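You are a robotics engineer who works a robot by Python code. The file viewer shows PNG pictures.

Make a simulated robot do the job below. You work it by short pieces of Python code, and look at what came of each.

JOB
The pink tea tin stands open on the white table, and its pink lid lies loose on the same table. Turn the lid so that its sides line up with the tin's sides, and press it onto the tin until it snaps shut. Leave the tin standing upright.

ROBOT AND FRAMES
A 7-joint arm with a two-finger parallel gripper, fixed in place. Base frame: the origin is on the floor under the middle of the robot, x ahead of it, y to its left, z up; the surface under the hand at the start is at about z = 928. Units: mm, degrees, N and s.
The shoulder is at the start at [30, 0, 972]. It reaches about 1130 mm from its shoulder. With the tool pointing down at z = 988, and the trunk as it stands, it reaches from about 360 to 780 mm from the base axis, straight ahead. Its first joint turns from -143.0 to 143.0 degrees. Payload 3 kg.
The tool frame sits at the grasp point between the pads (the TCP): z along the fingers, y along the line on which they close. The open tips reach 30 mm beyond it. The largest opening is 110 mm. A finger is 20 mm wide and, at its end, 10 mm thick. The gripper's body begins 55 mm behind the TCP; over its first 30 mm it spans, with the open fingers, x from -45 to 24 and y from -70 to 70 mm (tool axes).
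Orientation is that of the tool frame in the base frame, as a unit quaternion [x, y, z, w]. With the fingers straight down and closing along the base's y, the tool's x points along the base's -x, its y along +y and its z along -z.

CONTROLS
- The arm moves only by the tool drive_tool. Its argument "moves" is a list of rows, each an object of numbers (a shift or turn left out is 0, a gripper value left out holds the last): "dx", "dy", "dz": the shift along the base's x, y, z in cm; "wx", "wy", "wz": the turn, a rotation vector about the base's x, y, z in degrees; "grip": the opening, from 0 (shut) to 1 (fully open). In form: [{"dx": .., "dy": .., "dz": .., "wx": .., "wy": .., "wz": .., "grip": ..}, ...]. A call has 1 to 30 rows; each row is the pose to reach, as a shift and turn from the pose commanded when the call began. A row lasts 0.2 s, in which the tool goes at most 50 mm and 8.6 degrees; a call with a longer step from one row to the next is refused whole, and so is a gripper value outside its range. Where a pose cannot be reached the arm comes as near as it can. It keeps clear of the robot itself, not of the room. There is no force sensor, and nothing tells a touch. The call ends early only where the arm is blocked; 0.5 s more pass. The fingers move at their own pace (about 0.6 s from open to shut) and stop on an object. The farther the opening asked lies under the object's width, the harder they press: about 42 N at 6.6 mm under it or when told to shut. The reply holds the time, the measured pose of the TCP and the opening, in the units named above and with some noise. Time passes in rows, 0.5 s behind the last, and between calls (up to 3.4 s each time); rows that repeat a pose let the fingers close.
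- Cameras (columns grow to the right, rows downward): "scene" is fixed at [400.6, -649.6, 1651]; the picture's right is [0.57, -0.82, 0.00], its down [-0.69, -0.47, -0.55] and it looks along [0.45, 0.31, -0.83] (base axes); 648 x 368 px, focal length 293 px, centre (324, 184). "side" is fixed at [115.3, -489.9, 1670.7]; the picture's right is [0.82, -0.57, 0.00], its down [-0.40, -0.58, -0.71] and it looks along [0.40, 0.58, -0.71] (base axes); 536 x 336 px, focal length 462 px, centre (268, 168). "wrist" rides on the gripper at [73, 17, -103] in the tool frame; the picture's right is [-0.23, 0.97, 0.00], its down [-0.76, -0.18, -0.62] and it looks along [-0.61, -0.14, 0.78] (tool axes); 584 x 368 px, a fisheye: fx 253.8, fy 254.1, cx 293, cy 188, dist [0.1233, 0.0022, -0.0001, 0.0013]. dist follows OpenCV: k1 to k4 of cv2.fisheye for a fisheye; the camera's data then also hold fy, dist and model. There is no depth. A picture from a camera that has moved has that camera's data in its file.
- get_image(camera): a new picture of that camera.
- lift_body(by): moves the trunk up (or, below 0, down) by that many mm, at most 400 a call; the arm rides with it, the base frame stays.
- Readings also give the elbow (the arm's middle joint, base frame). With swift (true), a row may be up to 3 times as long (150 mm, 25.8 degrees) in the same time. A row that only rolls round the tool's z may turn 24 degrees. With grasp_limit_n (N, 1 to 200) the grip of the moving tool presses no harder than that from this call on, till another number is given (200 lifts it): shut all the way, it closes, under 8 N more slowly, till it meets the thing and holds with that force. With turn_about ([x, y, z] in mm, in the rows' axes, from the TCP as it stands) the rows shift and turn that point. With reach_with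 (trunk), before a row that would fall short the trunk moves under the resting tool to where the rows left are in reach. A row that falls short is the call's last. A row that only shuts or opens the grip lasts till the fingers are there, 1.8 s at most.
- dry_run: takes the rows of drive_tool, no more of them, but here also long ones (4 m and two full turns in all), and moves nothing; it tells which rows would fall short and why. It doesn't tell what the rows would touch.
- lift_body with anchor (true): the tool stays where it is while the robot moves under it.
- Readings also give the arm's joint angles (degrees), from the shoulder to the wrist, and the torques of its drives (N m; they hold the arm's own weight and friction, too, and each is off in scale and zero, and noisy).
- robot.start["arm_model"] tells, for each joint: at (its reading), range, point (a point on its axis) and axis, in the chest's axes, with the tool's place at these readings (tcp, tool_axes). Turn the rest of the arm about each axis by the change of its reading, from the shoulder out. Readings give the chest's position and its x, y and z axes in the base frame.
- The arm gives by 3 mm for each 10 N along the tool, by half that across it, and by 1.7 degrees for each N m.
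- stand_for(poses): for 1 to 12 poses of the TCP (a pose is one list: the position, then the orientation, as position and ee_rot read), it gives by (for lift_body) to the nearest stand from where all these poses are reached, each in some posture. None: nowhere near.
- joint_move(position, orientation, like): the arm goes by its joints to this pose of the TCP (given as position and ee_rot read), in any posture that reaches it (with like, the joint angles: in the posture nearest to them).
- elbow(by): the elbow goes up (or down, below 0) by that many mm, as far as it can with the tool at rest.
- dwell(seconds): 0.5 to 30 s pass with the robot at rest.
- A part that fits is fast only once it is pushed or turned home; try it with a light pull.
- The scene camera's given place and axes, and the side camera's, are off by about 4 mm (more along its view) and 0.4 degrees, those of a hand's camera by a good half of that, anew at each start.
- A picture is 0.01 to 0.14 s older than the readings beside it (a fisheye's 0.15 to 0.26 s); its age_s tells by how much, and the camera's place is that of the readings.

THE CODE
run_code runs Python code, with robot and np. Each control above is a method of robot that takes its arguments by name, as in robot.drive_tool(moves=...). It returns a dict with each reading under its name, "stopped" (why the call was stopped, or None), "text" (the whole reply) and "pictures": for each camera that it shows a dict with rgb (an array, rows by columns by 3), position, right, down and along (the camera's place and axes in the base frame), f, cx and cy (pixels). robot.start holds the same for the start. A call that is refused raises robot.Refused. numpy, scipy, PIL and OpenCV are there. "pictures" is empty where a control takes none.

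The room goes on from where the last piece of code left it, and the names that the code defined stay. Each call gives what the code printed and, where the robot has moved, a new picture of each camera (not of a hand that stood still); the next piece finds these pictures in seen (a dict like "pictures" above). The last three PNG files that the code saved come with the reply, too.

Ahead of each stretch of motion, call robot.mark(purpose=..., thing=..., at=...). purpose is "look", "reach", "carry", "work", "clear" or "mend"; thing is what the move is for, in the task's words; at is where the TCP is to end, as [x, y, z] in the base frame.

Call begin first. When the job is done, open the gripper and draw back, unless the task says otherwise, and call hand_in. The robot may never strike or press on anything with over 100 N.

Request:
begin()

```text
The code runs in /workdir/runs/start0.
time_s: 0.0
position: [644.7, -8.9, 1177.1]
ee_rot: [0.0, 1.0, 0.0, -0.001]
opening: 110.1
joint angles: [2.4, 13.4, -1.0, 11.1, 1.6, 31.8, -1.0]
joint torques: [-2.7, -14.92, -4.72, -2.43, -0.42, 0.29, -0.26]
elbow: [410.7, -4.9, 1456.9]
trunk travel left (down, up): [-350.0, 140.0]
chest position: [1.3, -1.1, 1055.1]
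chest axes: [[1.0, -0.0002, -0.0007], [0.0002, 1.0, 0.0], [0.0007, 0.0, 1.0]]
at 0 s; pictures: scene, wrist, side
```

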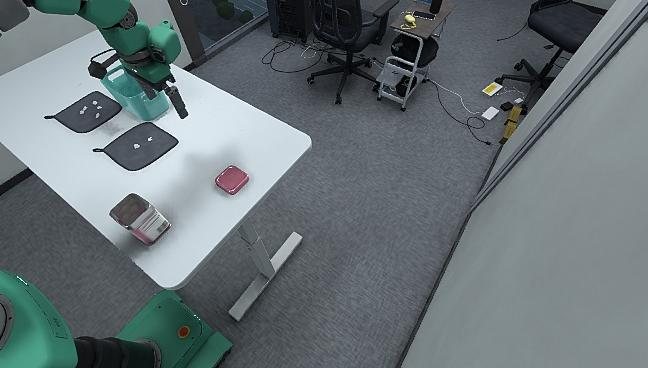

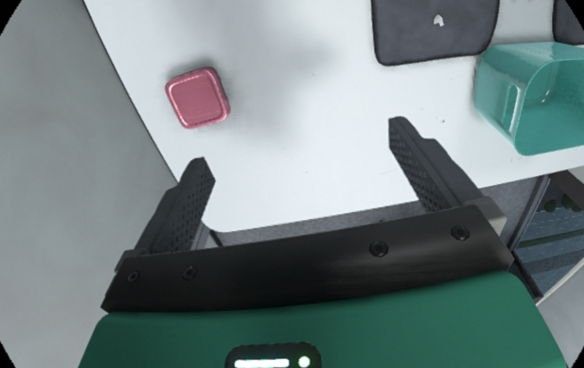

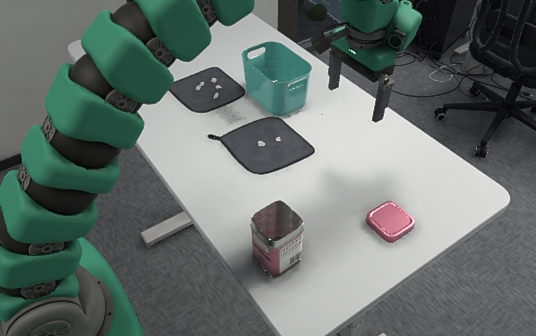

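```python
from PIL import Image
import cv2, json
S=robot.start
print({k:v for k,v in S.items() if k not in('pictures','text')})
for c,p in S['pictures'].items():
    print(c,{k:v for k,v in p.items() if k!='rgb'})
def crop(p,box,s,name):
    im=Image.fromarray(p['rgb'] if isinstance(p,dict) else p).crop(box)
    im=im.resize((im.width*s,im.height*s),Image.BICUBIC); im.save(name); return im
P=S['pictures']
crop(P['side'],(235,185,435,295),6,'a.png')
crop(P['scene'],(95,150,265,260),7,'b.png')
crop(P['wrist'],(150,50,250,145),9,'c.png')
```

```text
{'stopped': None, 'time_s': 0.0, 'position': [644.7, -8.9, 1177.1], 'ee_rot': [0.0, 1.0, 0.0, -0.001], 'opening': 110.1, 'joint angles': [2.4, 13.4, -1.0, 11.1, 1.6, 31.8, -1.0], 'joint torques': [-2.7, -14.92, -4.72, -2.43, -0.42, 0.29, -0.26], 'elbow': [410.7, -4.9, 1456.9], 'trunk travel left (down, up)': [-350.0, 140.0], 'chest position': [1.3, -1.1, 1055.1], 'chest axes': [[1.0, -0.0002, -0.0007], [0.0002, 1.0, 0.0], [0.0007, 0.0, 1.0]], 'arm_model': {'at': [2.44, 13.4, -1.02, 11.07, 1.56, 31.82, -0.96], 'range': [[-141.0, 141.0], [-24.0, 37.0], [-36.0, 36.0], [-17.0, 37.0], [-164.0, 164.0], [-39.0, 39.0], [-172.0, 172.0]], 'point': [[29.4, 0.0, -83.5], [78.3, -2.1, 135.8], [171.1, -4.8, 245.8], [406.5, -5.2, 399.7], [478.1, -6.4, 406.6], [643.5, -9.3, 319.7], [643.6, -9.3, 259.7]], 'axis': [[0.0007, 0.0, -1.0], [0.1277, 2.9973, 0.0001], [1.5268, -0.065, -1.2903], [0.0786, 3.9978, -0.1084], [0.9952, -0.017, 0.0961], [0.0511, 2.9996, -0.0001], [0.001, -0.0001, -1.0]], 'slides': [False, False, False, False, False, False, False], 'tcp': [643.7, -9.3, 124.7], 'tool_axes': [[-1.0, 0.0002, -0.001], [0.0002, 1.0, -0.0001], [0.001, -0.0001, -1.0]]}}
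scene {'position': array([ 400.6, -649.6, 1651. ]), 'right': array([ 0.5654, -0.8248,  0.    ]), 'down': array([-0.6881, -0.4717, -0.5514]), 'along': array([ 0.4548,  0.3118, -0.8342]), 'f': 293.2, 'cx': 324.0, 'cy': 184.0, 'age_s': 0.09}
wrist {'position': array([ 571.7,    7.3, 1281. ]), 'right': array([2.261e-01, 9.742e-01, 8.000e-04]), 'down': array([ 0.7615, -0.1773,  0.6235]), 'along': array([ 0.6075, -0.1404, -0.7818]), 'f': 253.8, 'cx': 293.0, 'cy': 188.0, 'fy': 254.1, 'dist': array([ 1.233e-01,  2.200e-03, -1.000e-04,  1.300e-03]), 'model': 'fisheye', 'age_s': 0.19}
side {'position': array([ 115.3, -489.9, 1670.7]), 'right': array([ 0.8206, -0.5715,  0.    ]), 'down': array([-0.4044, -0.5808, -0.7065]), 'along': array([ 0.4037,  0.5798, -0.7077]), 'f': 461.6, 'cx': 268.0, 'cy': 168.0, 'age_s': 0.044}
at 0 s; pictures: a.png, b.png, c.png
```

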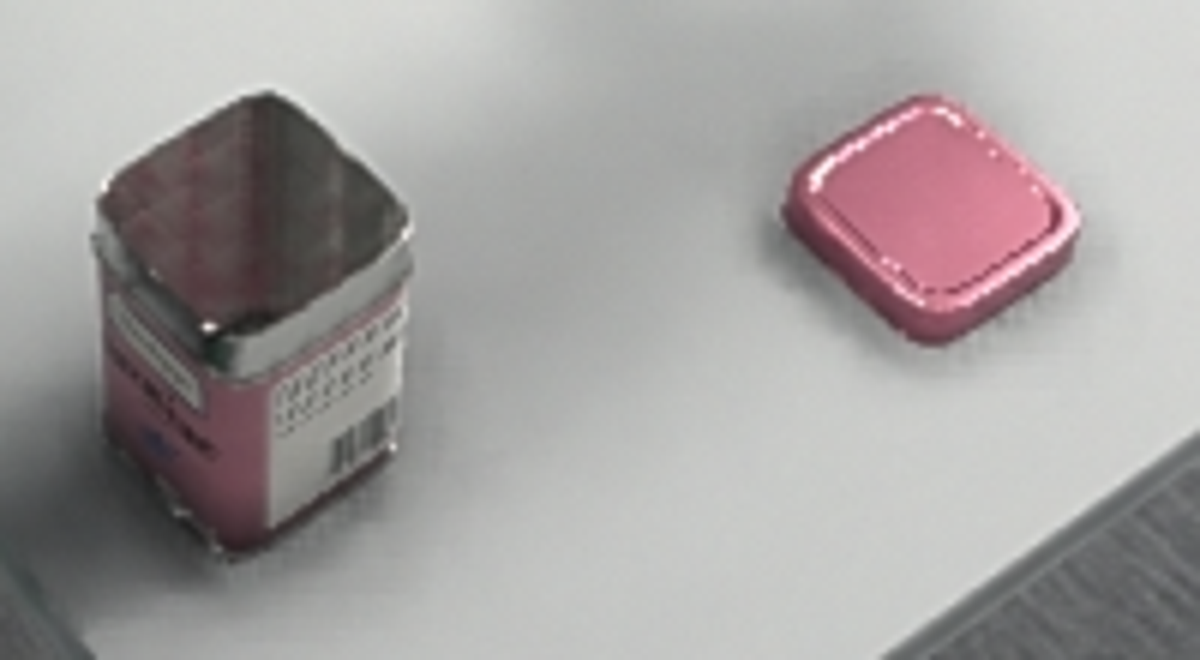

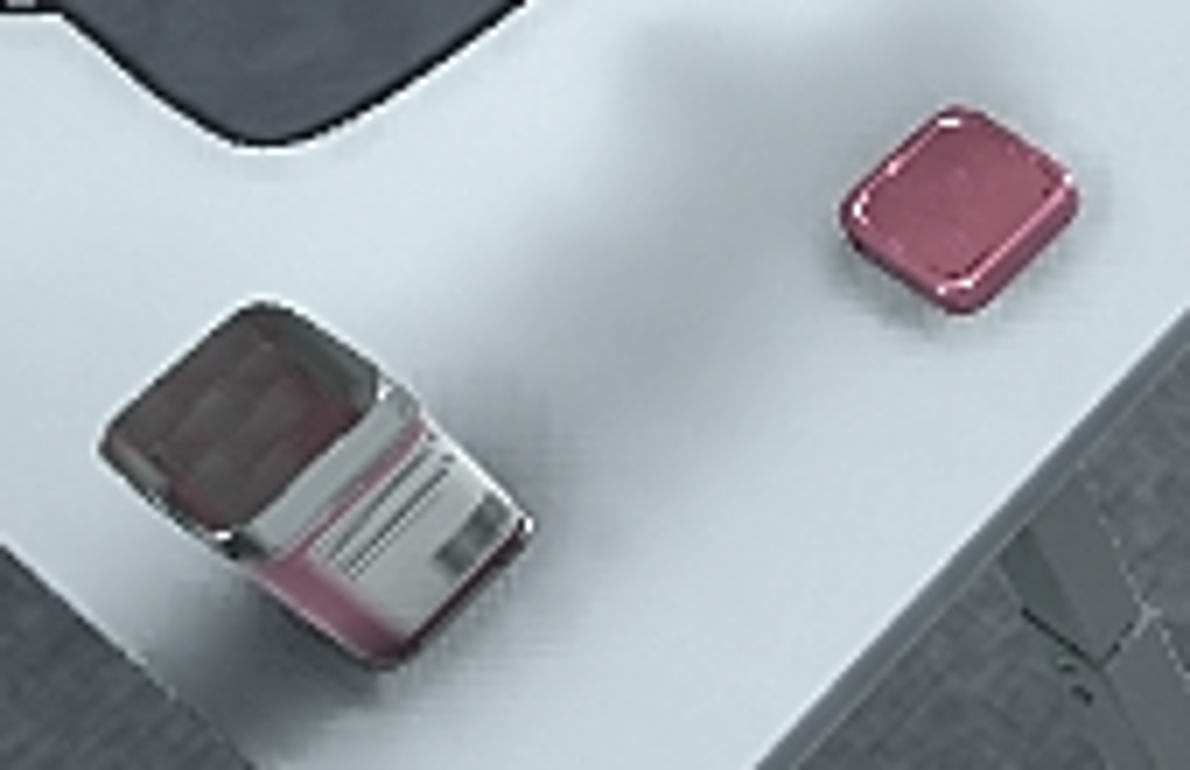

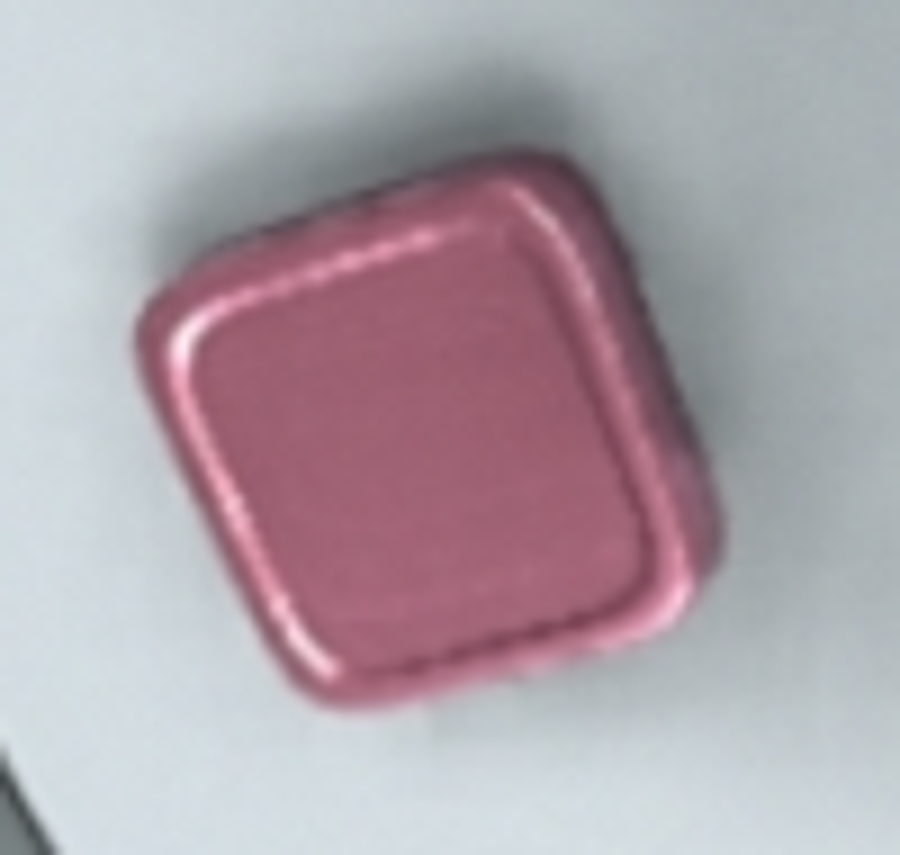

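```python
def avg(cam,n=8):
    ims=[];ps=[]
    for i in range(n):
        r=robot.get_image(camera=cam); p=r['pictures'][cam]; ims.append(p['rgb'].astype(float)); ps.append(p)
    q=dict(ps[-1]); q['rgbf']=np.mean(ims,0); q['rgb']=np.clip(q['rgbf']+.5,0,255).astype(np.uint8)
    for k in('position','right','down','along'): q[k]=np.mean([p[k] for p in ps],0)
    q['std']=np.std(ims,0).mean(); q['r']={k:v for k,v in r.items() if k not in('pictures','text')}
    return q
def proj(p,X):
    X=np.atleast_2d(X)-p['position']
    x=X@p['right'];y=X@p['down'];z=X@p['along']
    if p.get('model')=='fisheye':
        r=np.hypot(x,y);th=np.arctan2(r,z);k=p['dist']
        td=th*(1+k[0]*th**2+k[1]*th**4+k[2]*th**6+k[3]*th**8)
        s=td/np.maximum(r,1e-9)
        return np.c_[p['cx']+p['f']*x*s,p['cy']+p['fy']*y*s]
    return np.c_[p['cx']+p['f']*x/z,p['cy']+p['f']*y/z]
def ray(p,u,v):
    if p.get('model')=='fisheye':
        a=(u-p['cx'])/p['f'];b=(v-p['cy'])/p['fy'];td=np.hypot(a,b);k=p['dist'];th=td
        for i in range(20):
            th=th-(th*(1+k[0]*th**2+k[1]*th**4+k[2]*th**6+k[3]*th**8)-td)/(1+3*k[0]*th**2+5*k[1]*th**4+7*k[2]*th**6+9*k[3]*th**8)
        d=np.sin(th)*(a*p['right']+b*p['down'])/max(td,1e-9)+np.cos(th)*p['along']
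    else:
        d=(u-p['cx'])/p['f']*p['right']+(v-p['cy'])/p['f']*p['down']+p['along']
    return d/np.linalg.norm(d)
def atz(p,u,v,z):
    d=ray(p,u,v);return p['position']+d*(z-p['position'][2])/d[2]
def tri(obs):
    A=np.zeros((3,3));b=np.zeros(3)
    for p,u,v in obs:
        d=ray(p,u,v);M=np.eye(3)-np.outer(d,d);A+=M;b+=M@p['position']
    X=np.linalg.solve(A,b)
    return X,[np.round(proj(p,X)[0]-[u,v],2) for p,u,v in obs]
A0={c:avg(c,10) for c in('side','scene','wrist')}
for c in A0: print(c,A0[c]['std'],A0[c]['position'],A0[c]['r']['time_s'])
def sd(x,y):return (A0['side'],235+x/6,185+y/6)
def sc(x,y):return (A0['scene'],95+x/7,150+y/7)
def wr(x,y):return (A0['wrist'],150+x/9,50+y/9)
print('lid centre',tri([sd(932,200),sc(958,202),wr(415,445)]))
print('lid centre',tri([sd(932,200),sc(958,202)]))
for a,b in [((265,92),(262,303)),((100,200),(103,447)),((210,335),(228,540)),((410,222),(392,388))]:
    print(tri([sd(*a),sc(*b)]))
print(tri([sd(235,560),sc(385,668)]),tri([sd(395,460),sc(532,532)]))
crop(A0['side'],(240,192,320,284),12,'a.png')
crop(A0['scene'],(102,186,180,252),13,'b.png')
crop(A0['side'],(358,194,422,250),14,'c.png')
```

```text
Traceback (most recent call last):
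  File "code2", line 37, in <module>
    for c in A0: print(c,A0[c]['std'],A0[c]['position'],A0[c]['r']['time_s'])
                                                        ~~~~~~~~~~^^^^^^^^^^
KeyError: 'time_s'
at 0 s; pictures: none, as the robot has not moved
```

```python
for c in A0: print(c,A0[c]['std'],A0[c]['position'],A0[c]['r'])
def sd(x,y):return (A0['side'],235+x/6,185+y/6)
def sc(x,y):return (A0['scene'],95+x/7,150+y/7)
def wr(x,y):return (A0['wrist'],150+x/9,50+y/9)
print('lid centre',tri([sd(932,200),sc(958,202),wr(415,445)]))
print('lid centre',tri([sd(932,200),sc(958,202)]))
for a,b in [((265,92),(262,303)),((100,200),(103,447)),((210,335),(228,540)),((410,222),(392,388))]:
    print(tri([sd(*a),sc(*b)]))
print(tri([sd(235,560),sc(385,668)]),tri([sd(395,460),sc(532,532)]))
crop(A0['side'],(240,192,320,284),12,'a.png')
crop(A0['scene'],(102,186,180,252),13,'b.png')
crop(A0['side'],(358,194,422,250),14,'c.png')
```

```text
side 0.707088723066881 [ 115.3 -489.9 1670.7] {'stopped': None, 'taken': ''}
scene 0.7054867817356849 [ 400.6 -649.6 1651. ] {'stopped': None, 'taken': ''}
wrist 4.112805085778371 [ 571.7    7.3 1281. ] {'stopped': None, 'taken': ''}
lid centre (array([ 650.51467933, -150.57412677,  941.19201372]), [array([-0.47,  0.28]), array([ 0.14, -0.29]), array([-0.27,  0.13])])
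lid centre (array([ 648.66733668, -152.77216004,  944.73008923]), [array([-0.01,  0.29]), array([-0.08, -0.2 ])])
(array([ 445.77889565,  -50.55977165, 1039.13611965]), [array([-0.05, -0.61]), array([0.17, 0.41])])
(array([ 380.6504874 ,  -59.12084188, 1042.74438984]), [array([-0.05, -0.71]), array([0.2 , 0.47])])
(array([ 383.56391278, -110.55266149, 1030.57138408]), [array([-0.03,  0.1 ]), array([-0.04, -0.08])])
(array([ 450.02589186, -116.07532891, 1039.96615971]), [array([-0.04, -0.14]), array([0.03, 0.08])])
(array([ 381.06130107, -127.52946227,  941.9409897 ]), [array([-0.08, -1.22]), array([0.28, 0.78])]) (array([ 447.4253527 , -121.11179608,  931.34300218]), [array([-0.1 , -1.55]), array([0.36, 0.99])])
at 0 s; pictures: a.png, b.png, c.png
```

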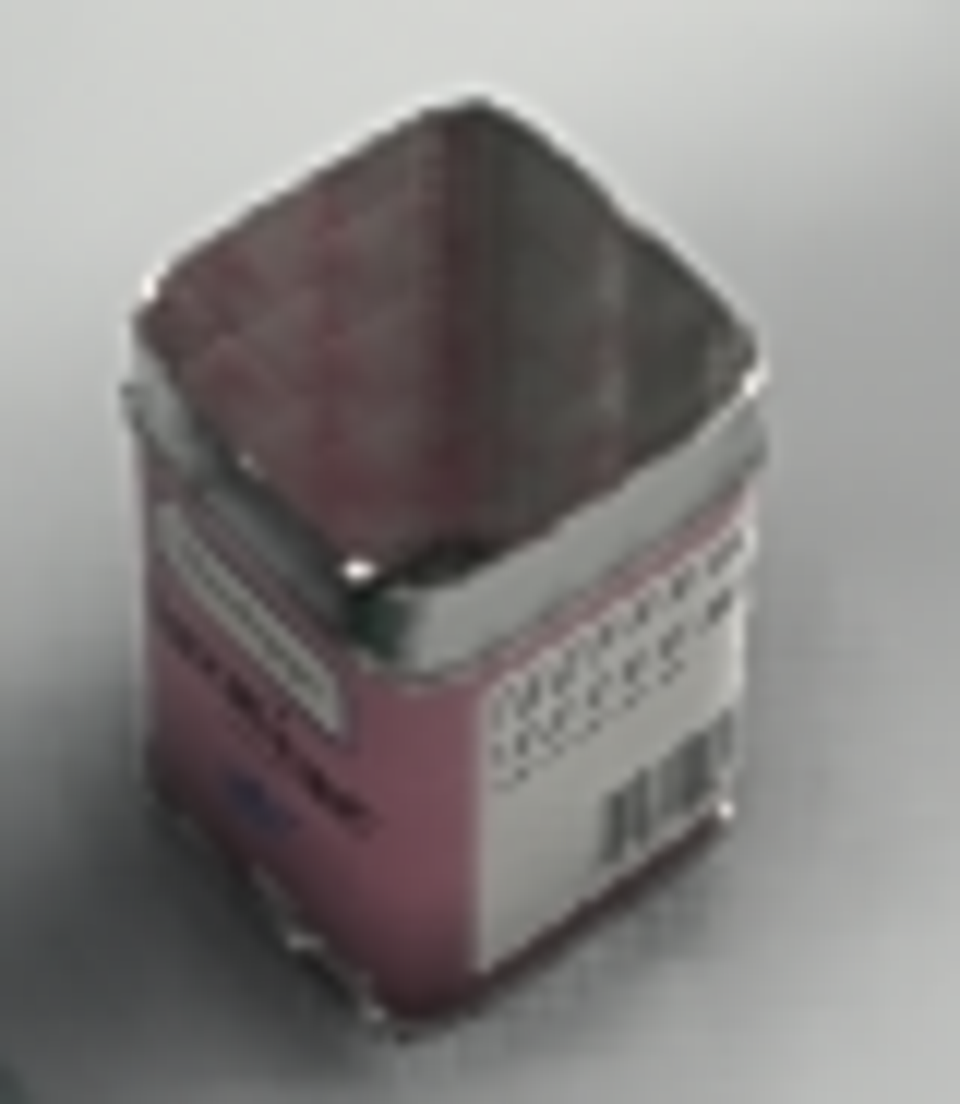

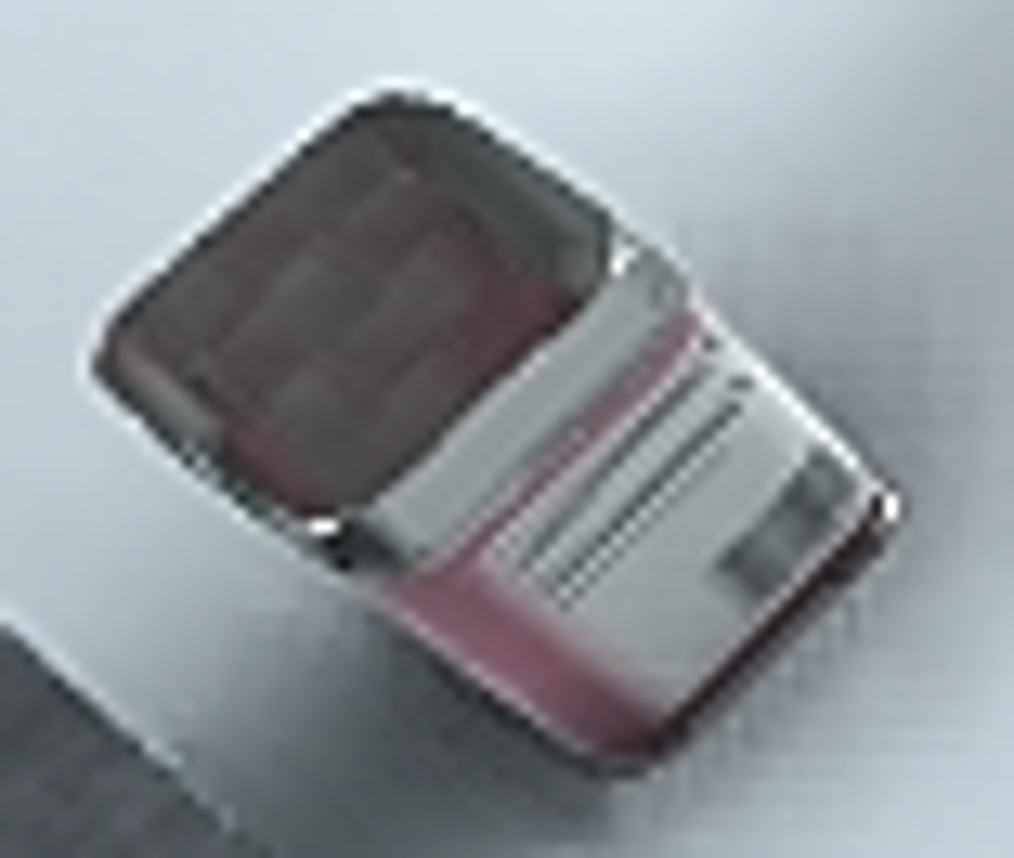

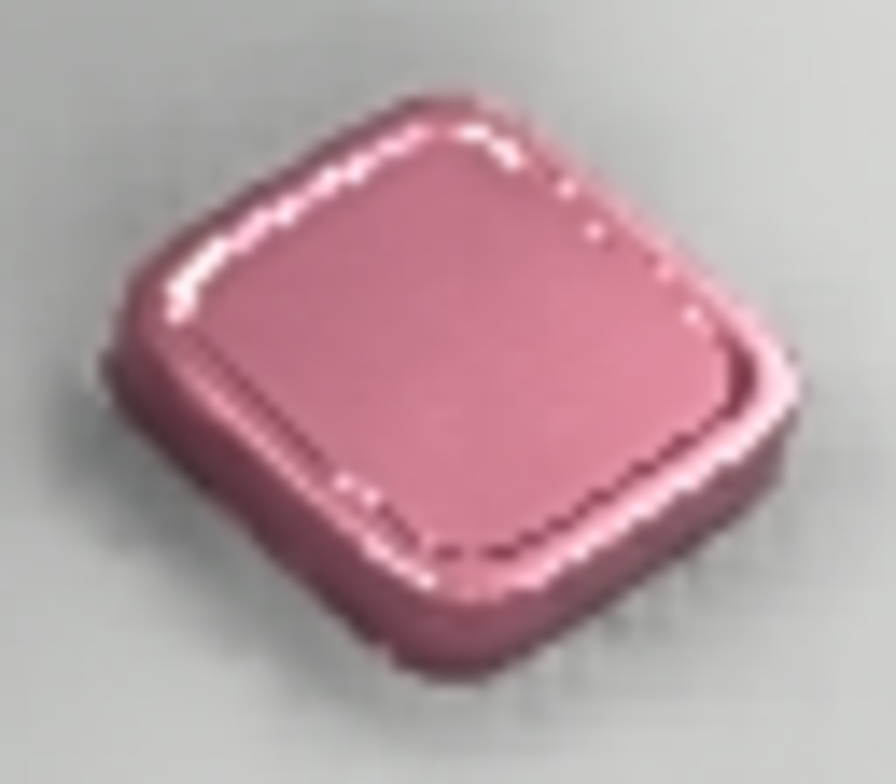

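```python
from scipy.optimize import least_squares
from scipy.ndimage import map_coordinates, gaussian_filter
from scipy.spatial import ConvexHull
from scipy.spatial.transform import Rotation as Ro
from PIL import ImageDraw
def rsq(cx,cy,yaw,a,b,r,z,n=8,m=10):
    pts=[]
    cs=[(a-r,b-r),(-(a-r),b-r),(-(a-r),-(b-r)),(a-r,-(b-r))]
    for i,(x,y) in enumerate(cs):
        for t in np.linspace(i*90,i*90+90,n): pts.append((x+r*np.cos(np.radians(t)),y+r*np.sin(np.radians(t))))
        x2,y2=cs[(i+1)%4];t=np.radians(i*90+90)
        p0=np.array(pts[-1]);p1=np.array([x2+r*np.cos(t),y2+r*np.sin(t)])
        for s in np.linspace(0,1,m+2)[1:-1]: pts.append(tuple(p0+(p1-p0)*s))
    pts=np.array(pts);c,s=np.cos(np.radians(yaw)),np.sin(np.radians(yaw))
    return np.c_[cx+c*pts[:,0]-s*pts[:,1],cy+s*pts[:,0]+c*pts[:,1],np.full(len(pts),z)]
def overlay(p,box,s,curves,name,pts=None):
    im=crop(p,box,s,name);d=ImageDraw.Draw(im)
    for C,col in curves:
        uv=(proj(p,C)-box[:2])*s
        d.line([tuple(x) for x in uv]+[tuple(uv[0])],fill=col,width=1)
    if pts is not None:
        for q in (np.array(pts)-box[:2])*s: d.ellipse([q[0]-2,q[1]-2,q[0]+2,q[1]+2],fill='yellow')
    im.save(name);return im
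def pinkcont(p,box,th=None,s=8):
    f=p['rgbf'][box[1]:box[3],box[0]:box[2]]
    g=(f[...,0]-f[...,1])/(f.sum(-1)/3+40)
    g=cv2.resize(g,None,fx=s,fy=s,interpolation=cv2.INTER_CUBIC)
    bg=np.median(np.r_[g[0],g[-1],g[:,0],g[:,-1]]);fg=np.median(g[g>bg+.2])
    m=(g>bg+(fg-bg)*.45).astype(np.uint8)
    c=max(cv2.findContours(m,cv2.RETR_EXTERNAL,cv2.CHAIN_APPROX_NONE)[0],key=cv2.contourArea)[:,0]
    return (c[::6]+.5)/s+box[:2]
def sdist(poly,pts):
    h=ConvexHull(poly);return (pts@h.equations[:,:2].T+h.equations[:,2]).max(1)
def lidpts(cx,cy,yaw,a,b,r,z0,h):
    return np.vstack([rsq(cx,cy,yaw,a,b,r,z0),rsq(cx,cy,yaw,a,b,r,z0+h-2.5),rsq(cx,cy,yaw,a-.8,b-.8,r-.8,z0+h-.8),rsq(cx,cy,yaw,a-2.5,b-2.5,r-2.5,z0+h)])
boxes={'side':(358,194,422,250),'scene':(208,158,256,202),'wrist':(155,58,240,138)}
LC={c:pinkcont(A0[c],boxes[c]) for c in boxes}
for c in boxes:
    f=lambda x:sdist(proj(A0[c],lidpts(x[0],x[1],x[2],x[3],x[4],x[5],928,x[6])),LC[c])
    o=least_squares(f,[650,-151,-8,37,37,12,17],loss='soft_l1',f_scale=.3);print(c,o.x.round(2),np.std(o.fun).round(2))
    x=o.x
    overlay(A0[c],boxes[c],12,[(rsq(*x[:6],928),'lime'),(rsq(*x[:6],928+x[6]),'cyan')],c+'.png',LC[c])
def f(x): return np.concatenate([sdist(proj(A0[c],lidpts(*x)),LC[c]) for c in boxes])
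o=least_squares(f,[650,-151,-8,37,37,12,928,17],loss='soft_l1',f_scale=.3);print(o.x.round(2),np.std(o.fun))
```

```text
side [ 6.4840e+02 -1.5342e+02 -7.0000e-02  3.5870e+01  3.6310e+01  1.5060e+01
  2.2320e+01] 0.72
scene [ 6.4981e+02 -1.5027e+02 -4.4000e-01  3.7340e+01  3.7750e+01  1.4710e+01
  1.7850e+01] 0.15
wrist [ 6.5249e+02 -1.4983e+02 -1.4000e-01  3.7950e+01  3.7830e+01  1.4450e+01
  1.7940e+01] 0.16
[ 6.5275e+02 -1.5083e+02  3.0000e-02  3.8020e+01  3.7890e+01  1.4850e+01
  9.2533e+02  1.8450e+01] 0.6776966866682187
at 0 s; pictures: side.png, scene.png, wrist.png
```

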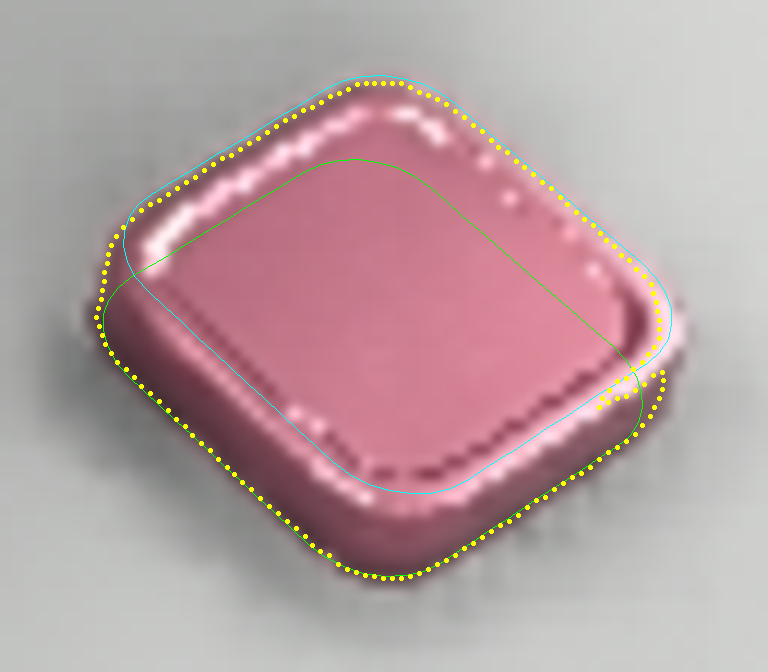

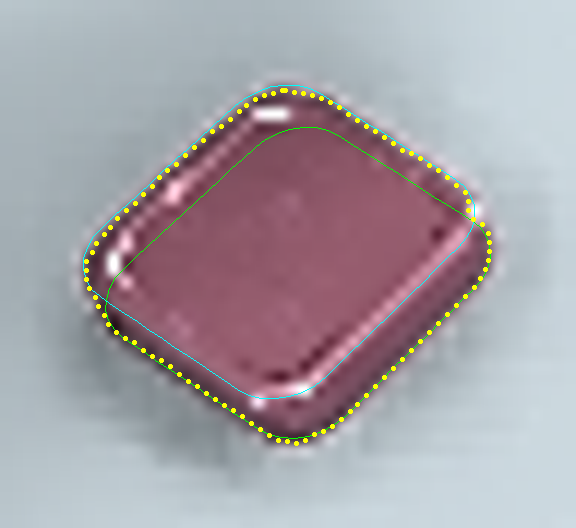

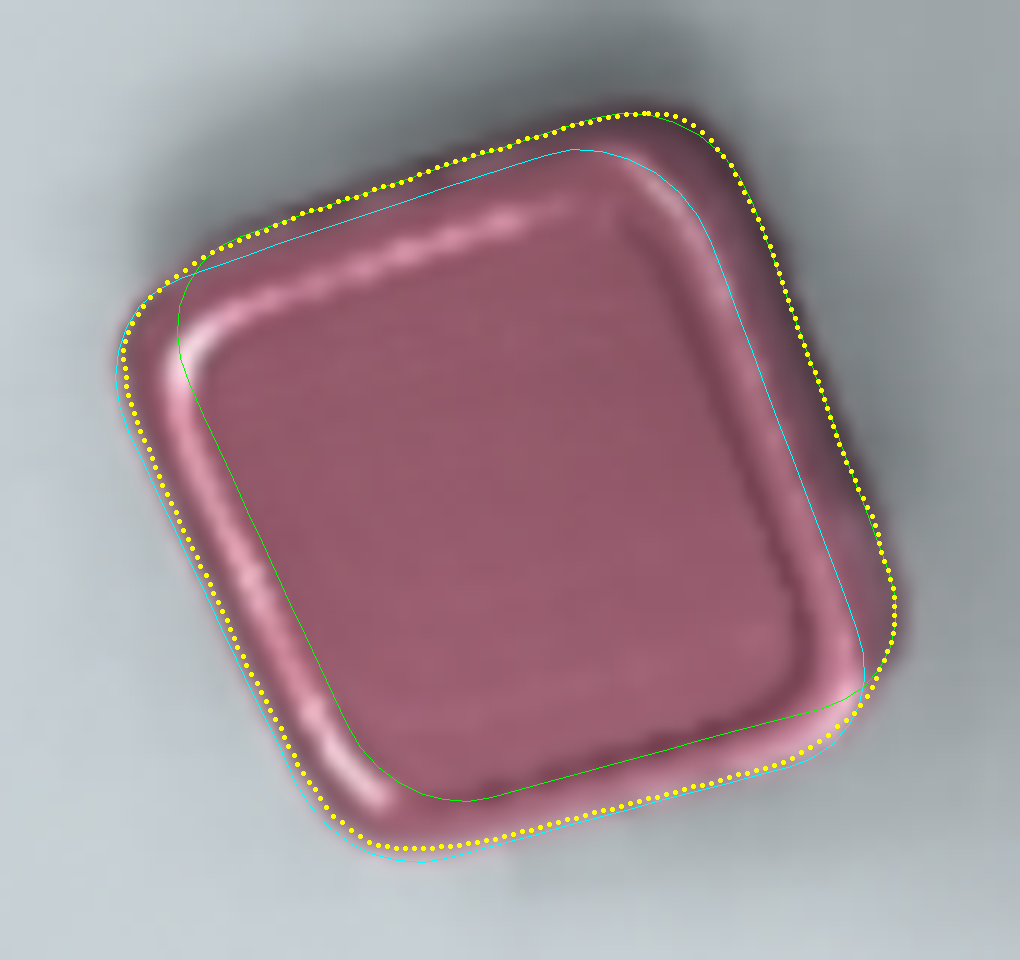

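```python
np.set_printoptions(suppress=True,linewidth=150)
def edgepts(p,C,sign,w=2.0,idx=None,minc=8,chan=None):
    uv=proj(p,C);t=np.roll(uv,-1,0)-np.roll(uv,1,0);n=np.c_[t[:,1],-t[:,0]];n/=np.linalg.norm(n,axis=1)[:,None]
    if np.mean(((uv-uv.mean(0))*n).sum(1))<0:n=-n
    g=p['rgbf'].mean(-1) if chan is None else chan;out=[];ss=np.arange(-w,w+.01,.1)
    for i in (range(len(uv)) if idx is None else idx):
        q=uv[i]+ss[:,None]*n[i];v=map_coordinates(g,[q[:,1]-.5,q[:,0]-.5],order=3,mode='nearest')
        d=np.gradient(v,.1)*sign if sign else abs(np.gradient(v,.1));k=d.argmax()
        if 0<k<len(ss)-1 and d[k]>minc: out.append(q[k])
    return np.array(out)
tb={'side':(240,192,320,284),'scene':(102,186,180,252)}
x=np.array([415,-86,0,36,36,13,1040.])
for it in range(4):
    E={c:edgepts(A0[c],rsq(*x),+1,w=2.5 if it<2 else 1.5) for c in tb}
    f=lambda x:np.concatenate([sdist(proj(A0[c],rsq(*x)),E[c]) for c in tb])
    o=least_squares(f,x,loss='soft_l1',f_scale=.2);x=o.x;print(x.round(2),np.std(o.fun))
for c in tb:
    f=lambda y:sdist(proj(A0[c],rsq(*y,x[6])),E[c])
    o=least_squares(f,x[:6],loss='soft_l1',f_scale=.2);print(c,o.x.round(2),np.std(o.fun))
    overlay(A0[c],tb[c],12,[(rsq(*x),'lime'),(rsq(*x[:3],x[3]+1.5,x[4]+1.5,x[5]+1.5,x[6]-16),'cyan'),(rsq(*x[:3],x[3]+1,x[4]+1,x[5]+1,928),'red')],c+'.png',E[c])
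tin0=x.copy()
```

```text
[ 413.54  -89.53    3.69   36.47   35.48   17.58 1045.03] 0.7400118897842809
[ 414.    -88.2     3.73   36.23   35.5    15.99 1042.87] 0.728918497516128
[ 413.25  -89.78    2.93   35.91   35.36   15.98 1045.27] 0.6365093519752748
[ 413.17  -89.76    3.26   35.72   35.32   15.15 1045.33] 0.6526757932291497
side [412.56 -90.39   4.02  35.62  35.35  14.66] 0.3200342650897676
scene [414.56 -87.52   2.23  36.63  35.72  17.18] 0.2794759863494191
at 0 s; pictures: side.png, scene.png
```

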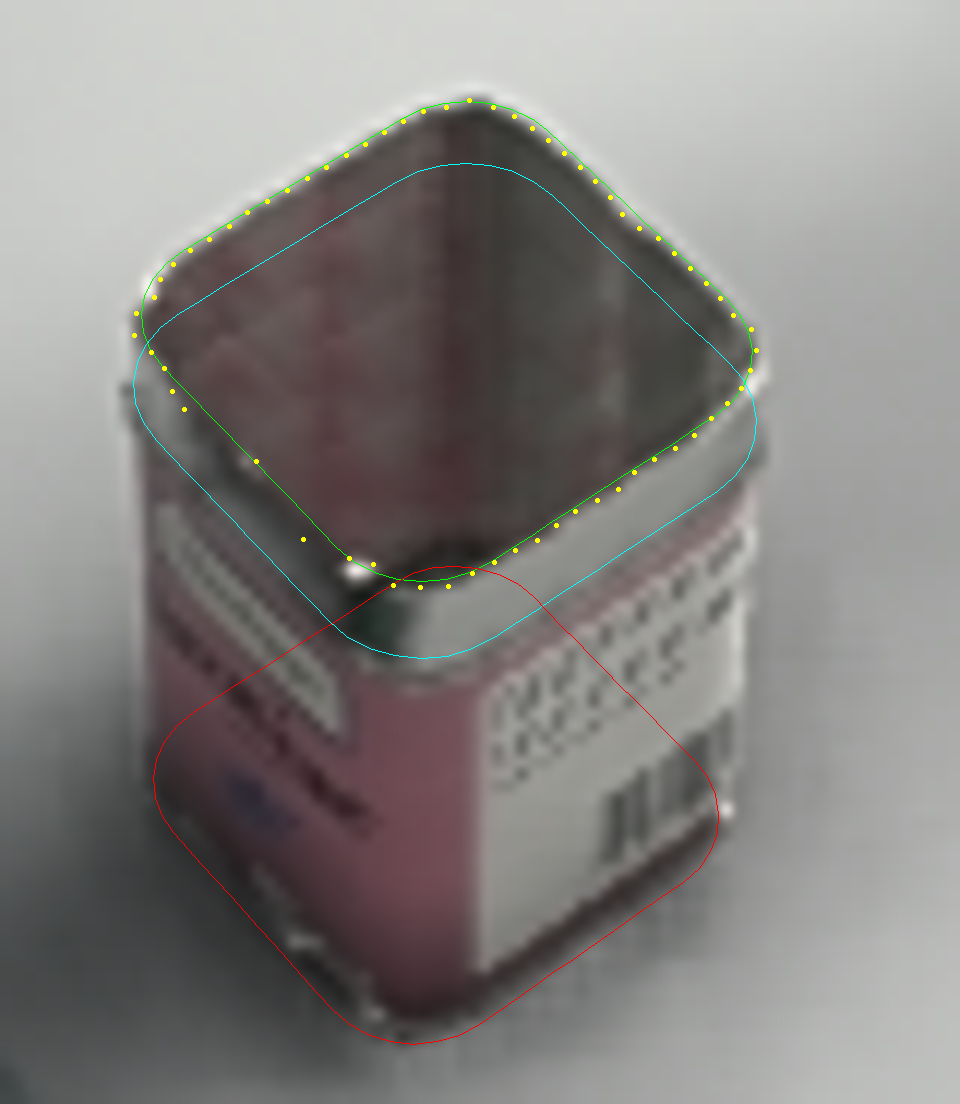

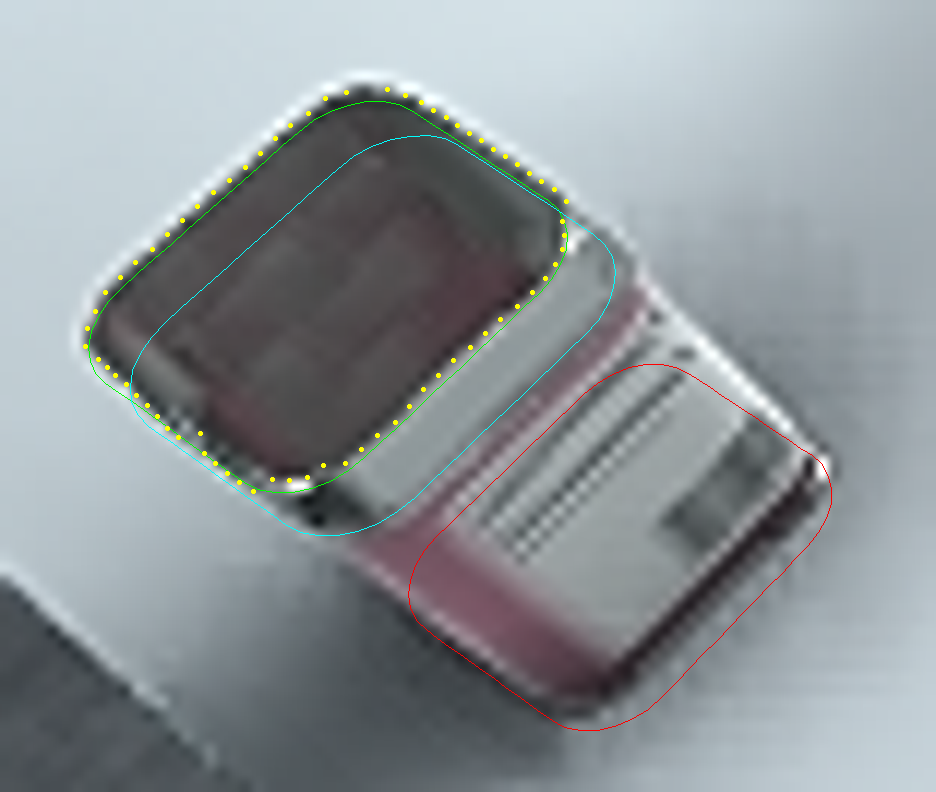

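```python
cur=np.array(S['position'])
def row(d,w=(0,0,0),g=None):
    r={'dx':d[0]/10,'dy':d[1]/10,'dz':d[2]/10,'wx':w[0],'wy':w[1],'wz':w[2]}
    if g is not None:r['grip']=g
    return {k:float(v) for k,v in r.items()}
W=[([651.5,-150.5,1020],0),([651.5,-150.5,960],0),([640,-150.5,1060],0),([540,-120,1120],2),([415,-86,1120],3),([415,-86,1040],3),([415,-86,1180],3)]
r=robot.dry_run(moves=[row(np.array(p)-cur,(0,0,w)) for p,w in W]);print(r['text'])
print(robot.stand_for(poses=[p+[0,1,0,0] for p,w in W])['text'])
```

```text
every row is in reach
by: 0.0
at 0 s; pictures: scene, wrist, side
```

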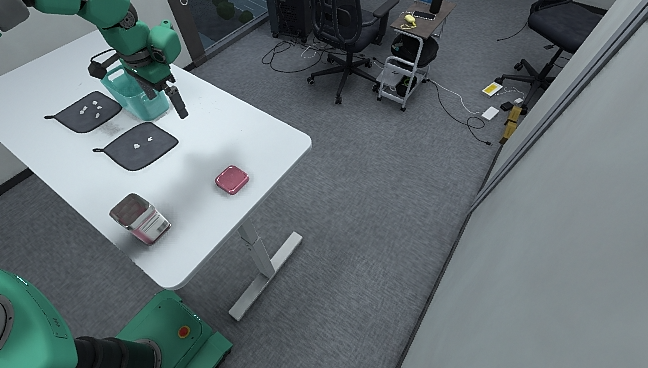

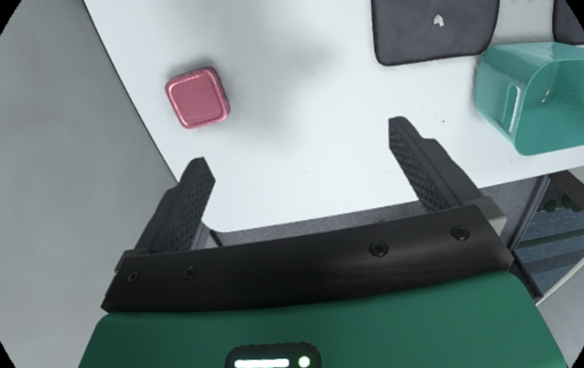

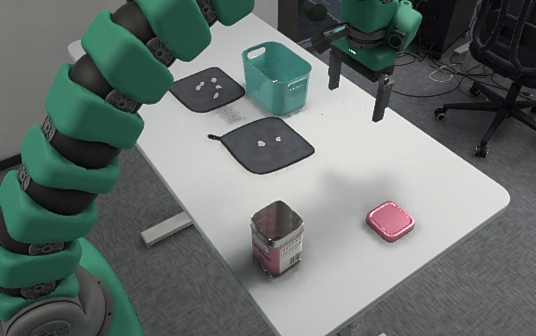

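```python
cmd=np.array(S['position'],float); cmdR=Ro.from_quat([0,1,0,0])
def show(r): print({k:r[k] for k in('stopped','time_s','position','ee_rot','opening','joint angles','joint torques','chest position') if k in r})
def bez(P,t):
    P=[np.array(p,float) for p in P]
    while len(P)>1:P=[a+(b-a)*t for a,b in zip(P[:-1],P[1:])]
    return P[0]
def plan(ctrl,n,w=(0,0,0),g=None,g0=None):
    P=[cmd]+list(ctrl);ts=np.linspace(0,1,400);C=np.array([bez(P,t) for t in ts]);L=np.r_[0,np.cumsum(np.linalg.norm(np.diff(C,axis=0),axis=1))]
    rows=[]
    for i in range(1,n+1):
        s=i/n;s=s*s*(3-2*s);t=np.interp(s*L[-1],L,ts) if L[-1]>1e-6 else s
        gg=None if g is None else (g if g0 is None else g0+(g-g0)*s)
        rows.append(row(bez(P,t)-cmd,np.array(w,float)*s,gg))
    return rows
def go(ctrl,n,w=(0,0,0),g=None,g0=None,**kw):
    global cmd,cmdR
    r=robot.drive_tool(moves=plan(ctrl,n,w,g,g0),**kw)
    cmd=np.array(ctrl[-1],float);cmdR=Ro.from_rotvec(np.radians(w))*cmdR
    show(r);print('cmd',cmd,'rot err',(Ro.from_quat(r['ee_rot'])*cmdR.inv()).as_rotvec(degrees=True).round(2));return r
robot.mark(purpose='reach',thing='pink lid',at=[651.5,-150.5,961])
r=go([[651.5,-150.5,1130],[651.5,-150.5,1003]],10)
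A1={c:avg(c,8) for c in('side','scene','wrist')}
print(A1['wrist']['position'])
x=[651.5,-150.3,0,38,38,14.5]
overlay(A1['wrist'],(150,0,450,260),4,[(rsq(*x,927),'lime'),(rsq(*x,945),'cyan')],'a.png')
```

```text
{'stopped': None, 'time_s': 3.2, 'position': [650.9, -151.8, 1004.9], 'ee_rot': [0.0, 1.0, 0.0, -0.001], 'opening': 110.1, 'joint angles': [9.8, 16.5, 3.2, 15.1, -4.4, 23.3, -13.1], 'joint torques': [-2.66, -15.74, -5.89, -2.0, -0.42, 0.09, -0.31], 'chest position': [1.3, -1.1, 1055.1]}
cmd [ 651.5 -150.5 1003. ] rot err [0.   0.11 0.  ]
[ 576.2 -134.5 1107.9]
at 3 s; pictures: scene, wrist, side, a.png
```

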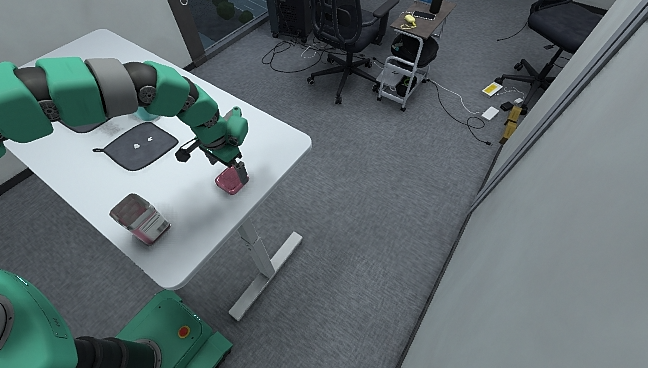

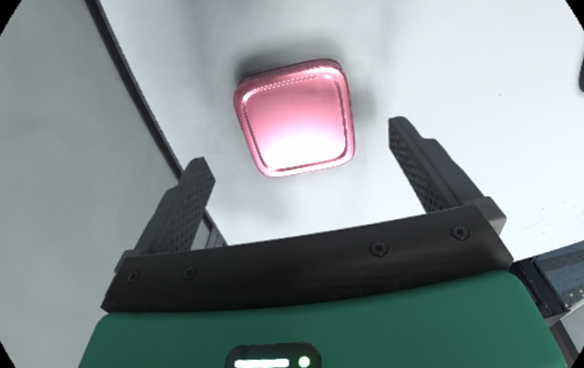

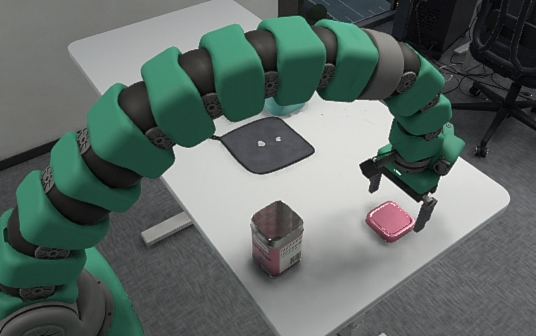

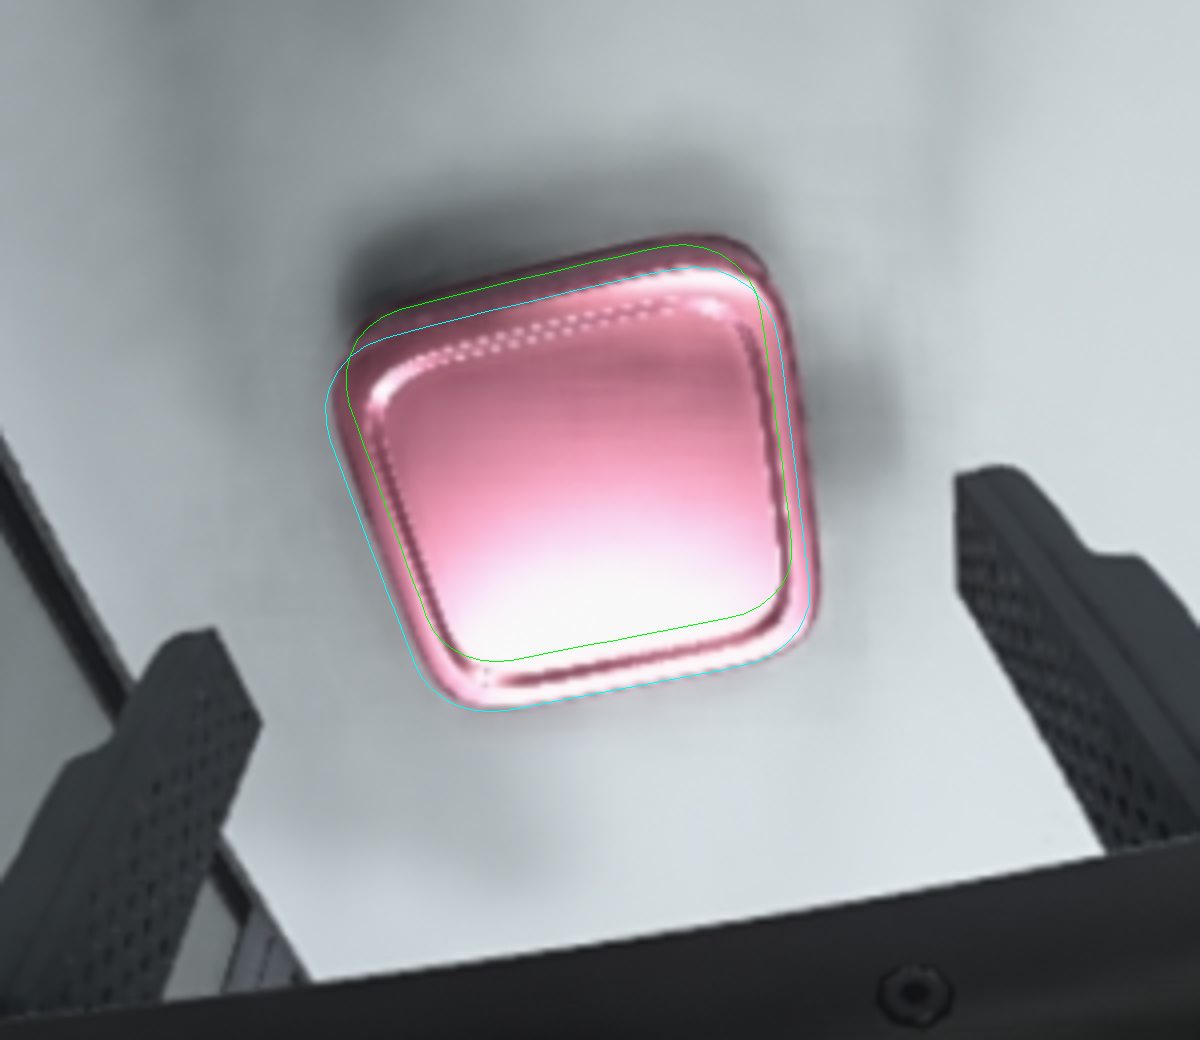

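```python
def hullcurve(p,X,n=120):
    uv=proj(p,X);h=uv[ConvexHull(uv).vertices];h=np.vstack([h,h[:1]]);L=np.r_[0,np.cumsum(np.linalg.norm(np.diff(h,axis=0),axis=1))]
    s=np.linspace(0,L[-1],n,endpoint=False);return np.c_[np.interp(s,L,h[:,0]),np.interp(s,L,h[:,1])]
def edge2(g,uv,sign,w=2.0,minc=5):
    t=np.roll(uv,-1,0)-np.roll(uv,1,0);n=np.c_[t[:,1],-t[:,0]];n/=np.linalg.norm(n,axis=1)[:,None]
    if np.mean(((uv-uv.mean(0))*n).sum(1))<0:n=-n
    out=[];ss=np.arange(-w,w+.01,.1);from scipy.ndimage import spline_filter
    gf=spline_filter(g,3)
    for i in range(len(uv)):
        q=uv[i]+ss[:,None]*n[i];v=map_coordinates(gf,[q[:,1]-.5,q[:,0]-.5],order=3,mode='nearest',prefilter=False)
        d=np.gradient(v,.1)*sign if sign else abs(np.gradient(v,.1));k=d.argmax()
        if 0<k<len(ss)-1 and d[k]>minc: out.append(q[k])
    return np.array(out)
p=A1['wrist'];x=np.array([651,-148.5,0,38.3,38.3,14.5,927,18])
for it in range(3):
    E1=edge2(p['rgbf'][...,1],hullcurve(p,lidpts(*x)),+1,w=3 if it==0 else 1.8)
    o=least_squares(lambda y:sdist(proj(p,lidpts(*y,927,18)),E1),x[:6],loss='soft_l1',f_scale=.2);x[:6]=o.x;print(x.round(2),np.std(o.fun))
overlay(p,(215,40,375,195),7,[(rsq(*x[:6],927),'lime'),(rsq(*x[:6],945),'cyan')],'a.png',E1)
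p0=A0['wrist'];E0=edge2(p0['rgbf'][...,1],hullcurve(p0,lidpts(652.5,-149.8,0,38,38,14.5,928,18)),+1,w=1.5)
o=least_squares(lambda y:np.r_[sdist(proj(p,lidpts(*y)),E1),sdist(proj(p0,lidpts(*y)),E0)],x,loss='soft_l1',f_scale=.2);print('both',o.x.round(2),np.std(o.fun))
# finger tips in the tool frame
def toolcam(p,pos,R):
    q=dict(p);q['position']=R.inv().apply(p['position']-pos)
    for k in('right','down','along'):q[k]=R.inv().apply(p[k])
    return q
tc=toolcam(p,np.array(r['position']),cmdR);print([tc[k].round(3) for k in('position','right','down','along')])
tc['position']=np.array([73,17,-103.])
for n,(u,v) in {'R near':(150+955/4,473/4),'R far':(150+957/4,590/4),'L near':(150+215/4,627/4),'L far':(150+263/4,722/4)}.items():
    d=ray(tc,u,v);Y=55*(1 if n[0]=='R' else -1)
    print(n,atz(tc,u,v,30).round(1),(tc['position']+d*(Y-17)/d[1]).round(1))
crop(A1['side'],(345,140,465,260),9,'b.png')
```

```text
[ 651.61 -148.59   -0.13   40.02   39.15   15.44  927.     18.  ] 0.6382742772419941
[ 651.76 -148.59   -0.     40.19   39.17   15.87  927.     18.  ] 0.38021040709669424
[ 651.75 -148.59   -0.05   40.18   39.15   15.78  927.     18.  ] 0.3789576219958119
both [ 650.63 -148.39    0.06   39.46   38.55   15.72  929.98   17.68] 0.5400395907290684
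[array([  74.7,   17.3, -103. ]), array([-0.227,  0.974, -0.001]), array([-0.761, -0.178, -0.623]), array([-0.607, -0.14 ,  0.782])]
R near [ 6.9 58.  30. ] [11.7 55.  20.3]
R far [-12.8  57.9  30. ] [-6.7 55.  20.5]
L near [  6.8 -55.7  30. ] [  7.4 -55.   28.8]
L far [-12.3 -55.6  30. ] [-11.6 -55.   28.9]
at 3 s; pictures: a.png, b.png
```

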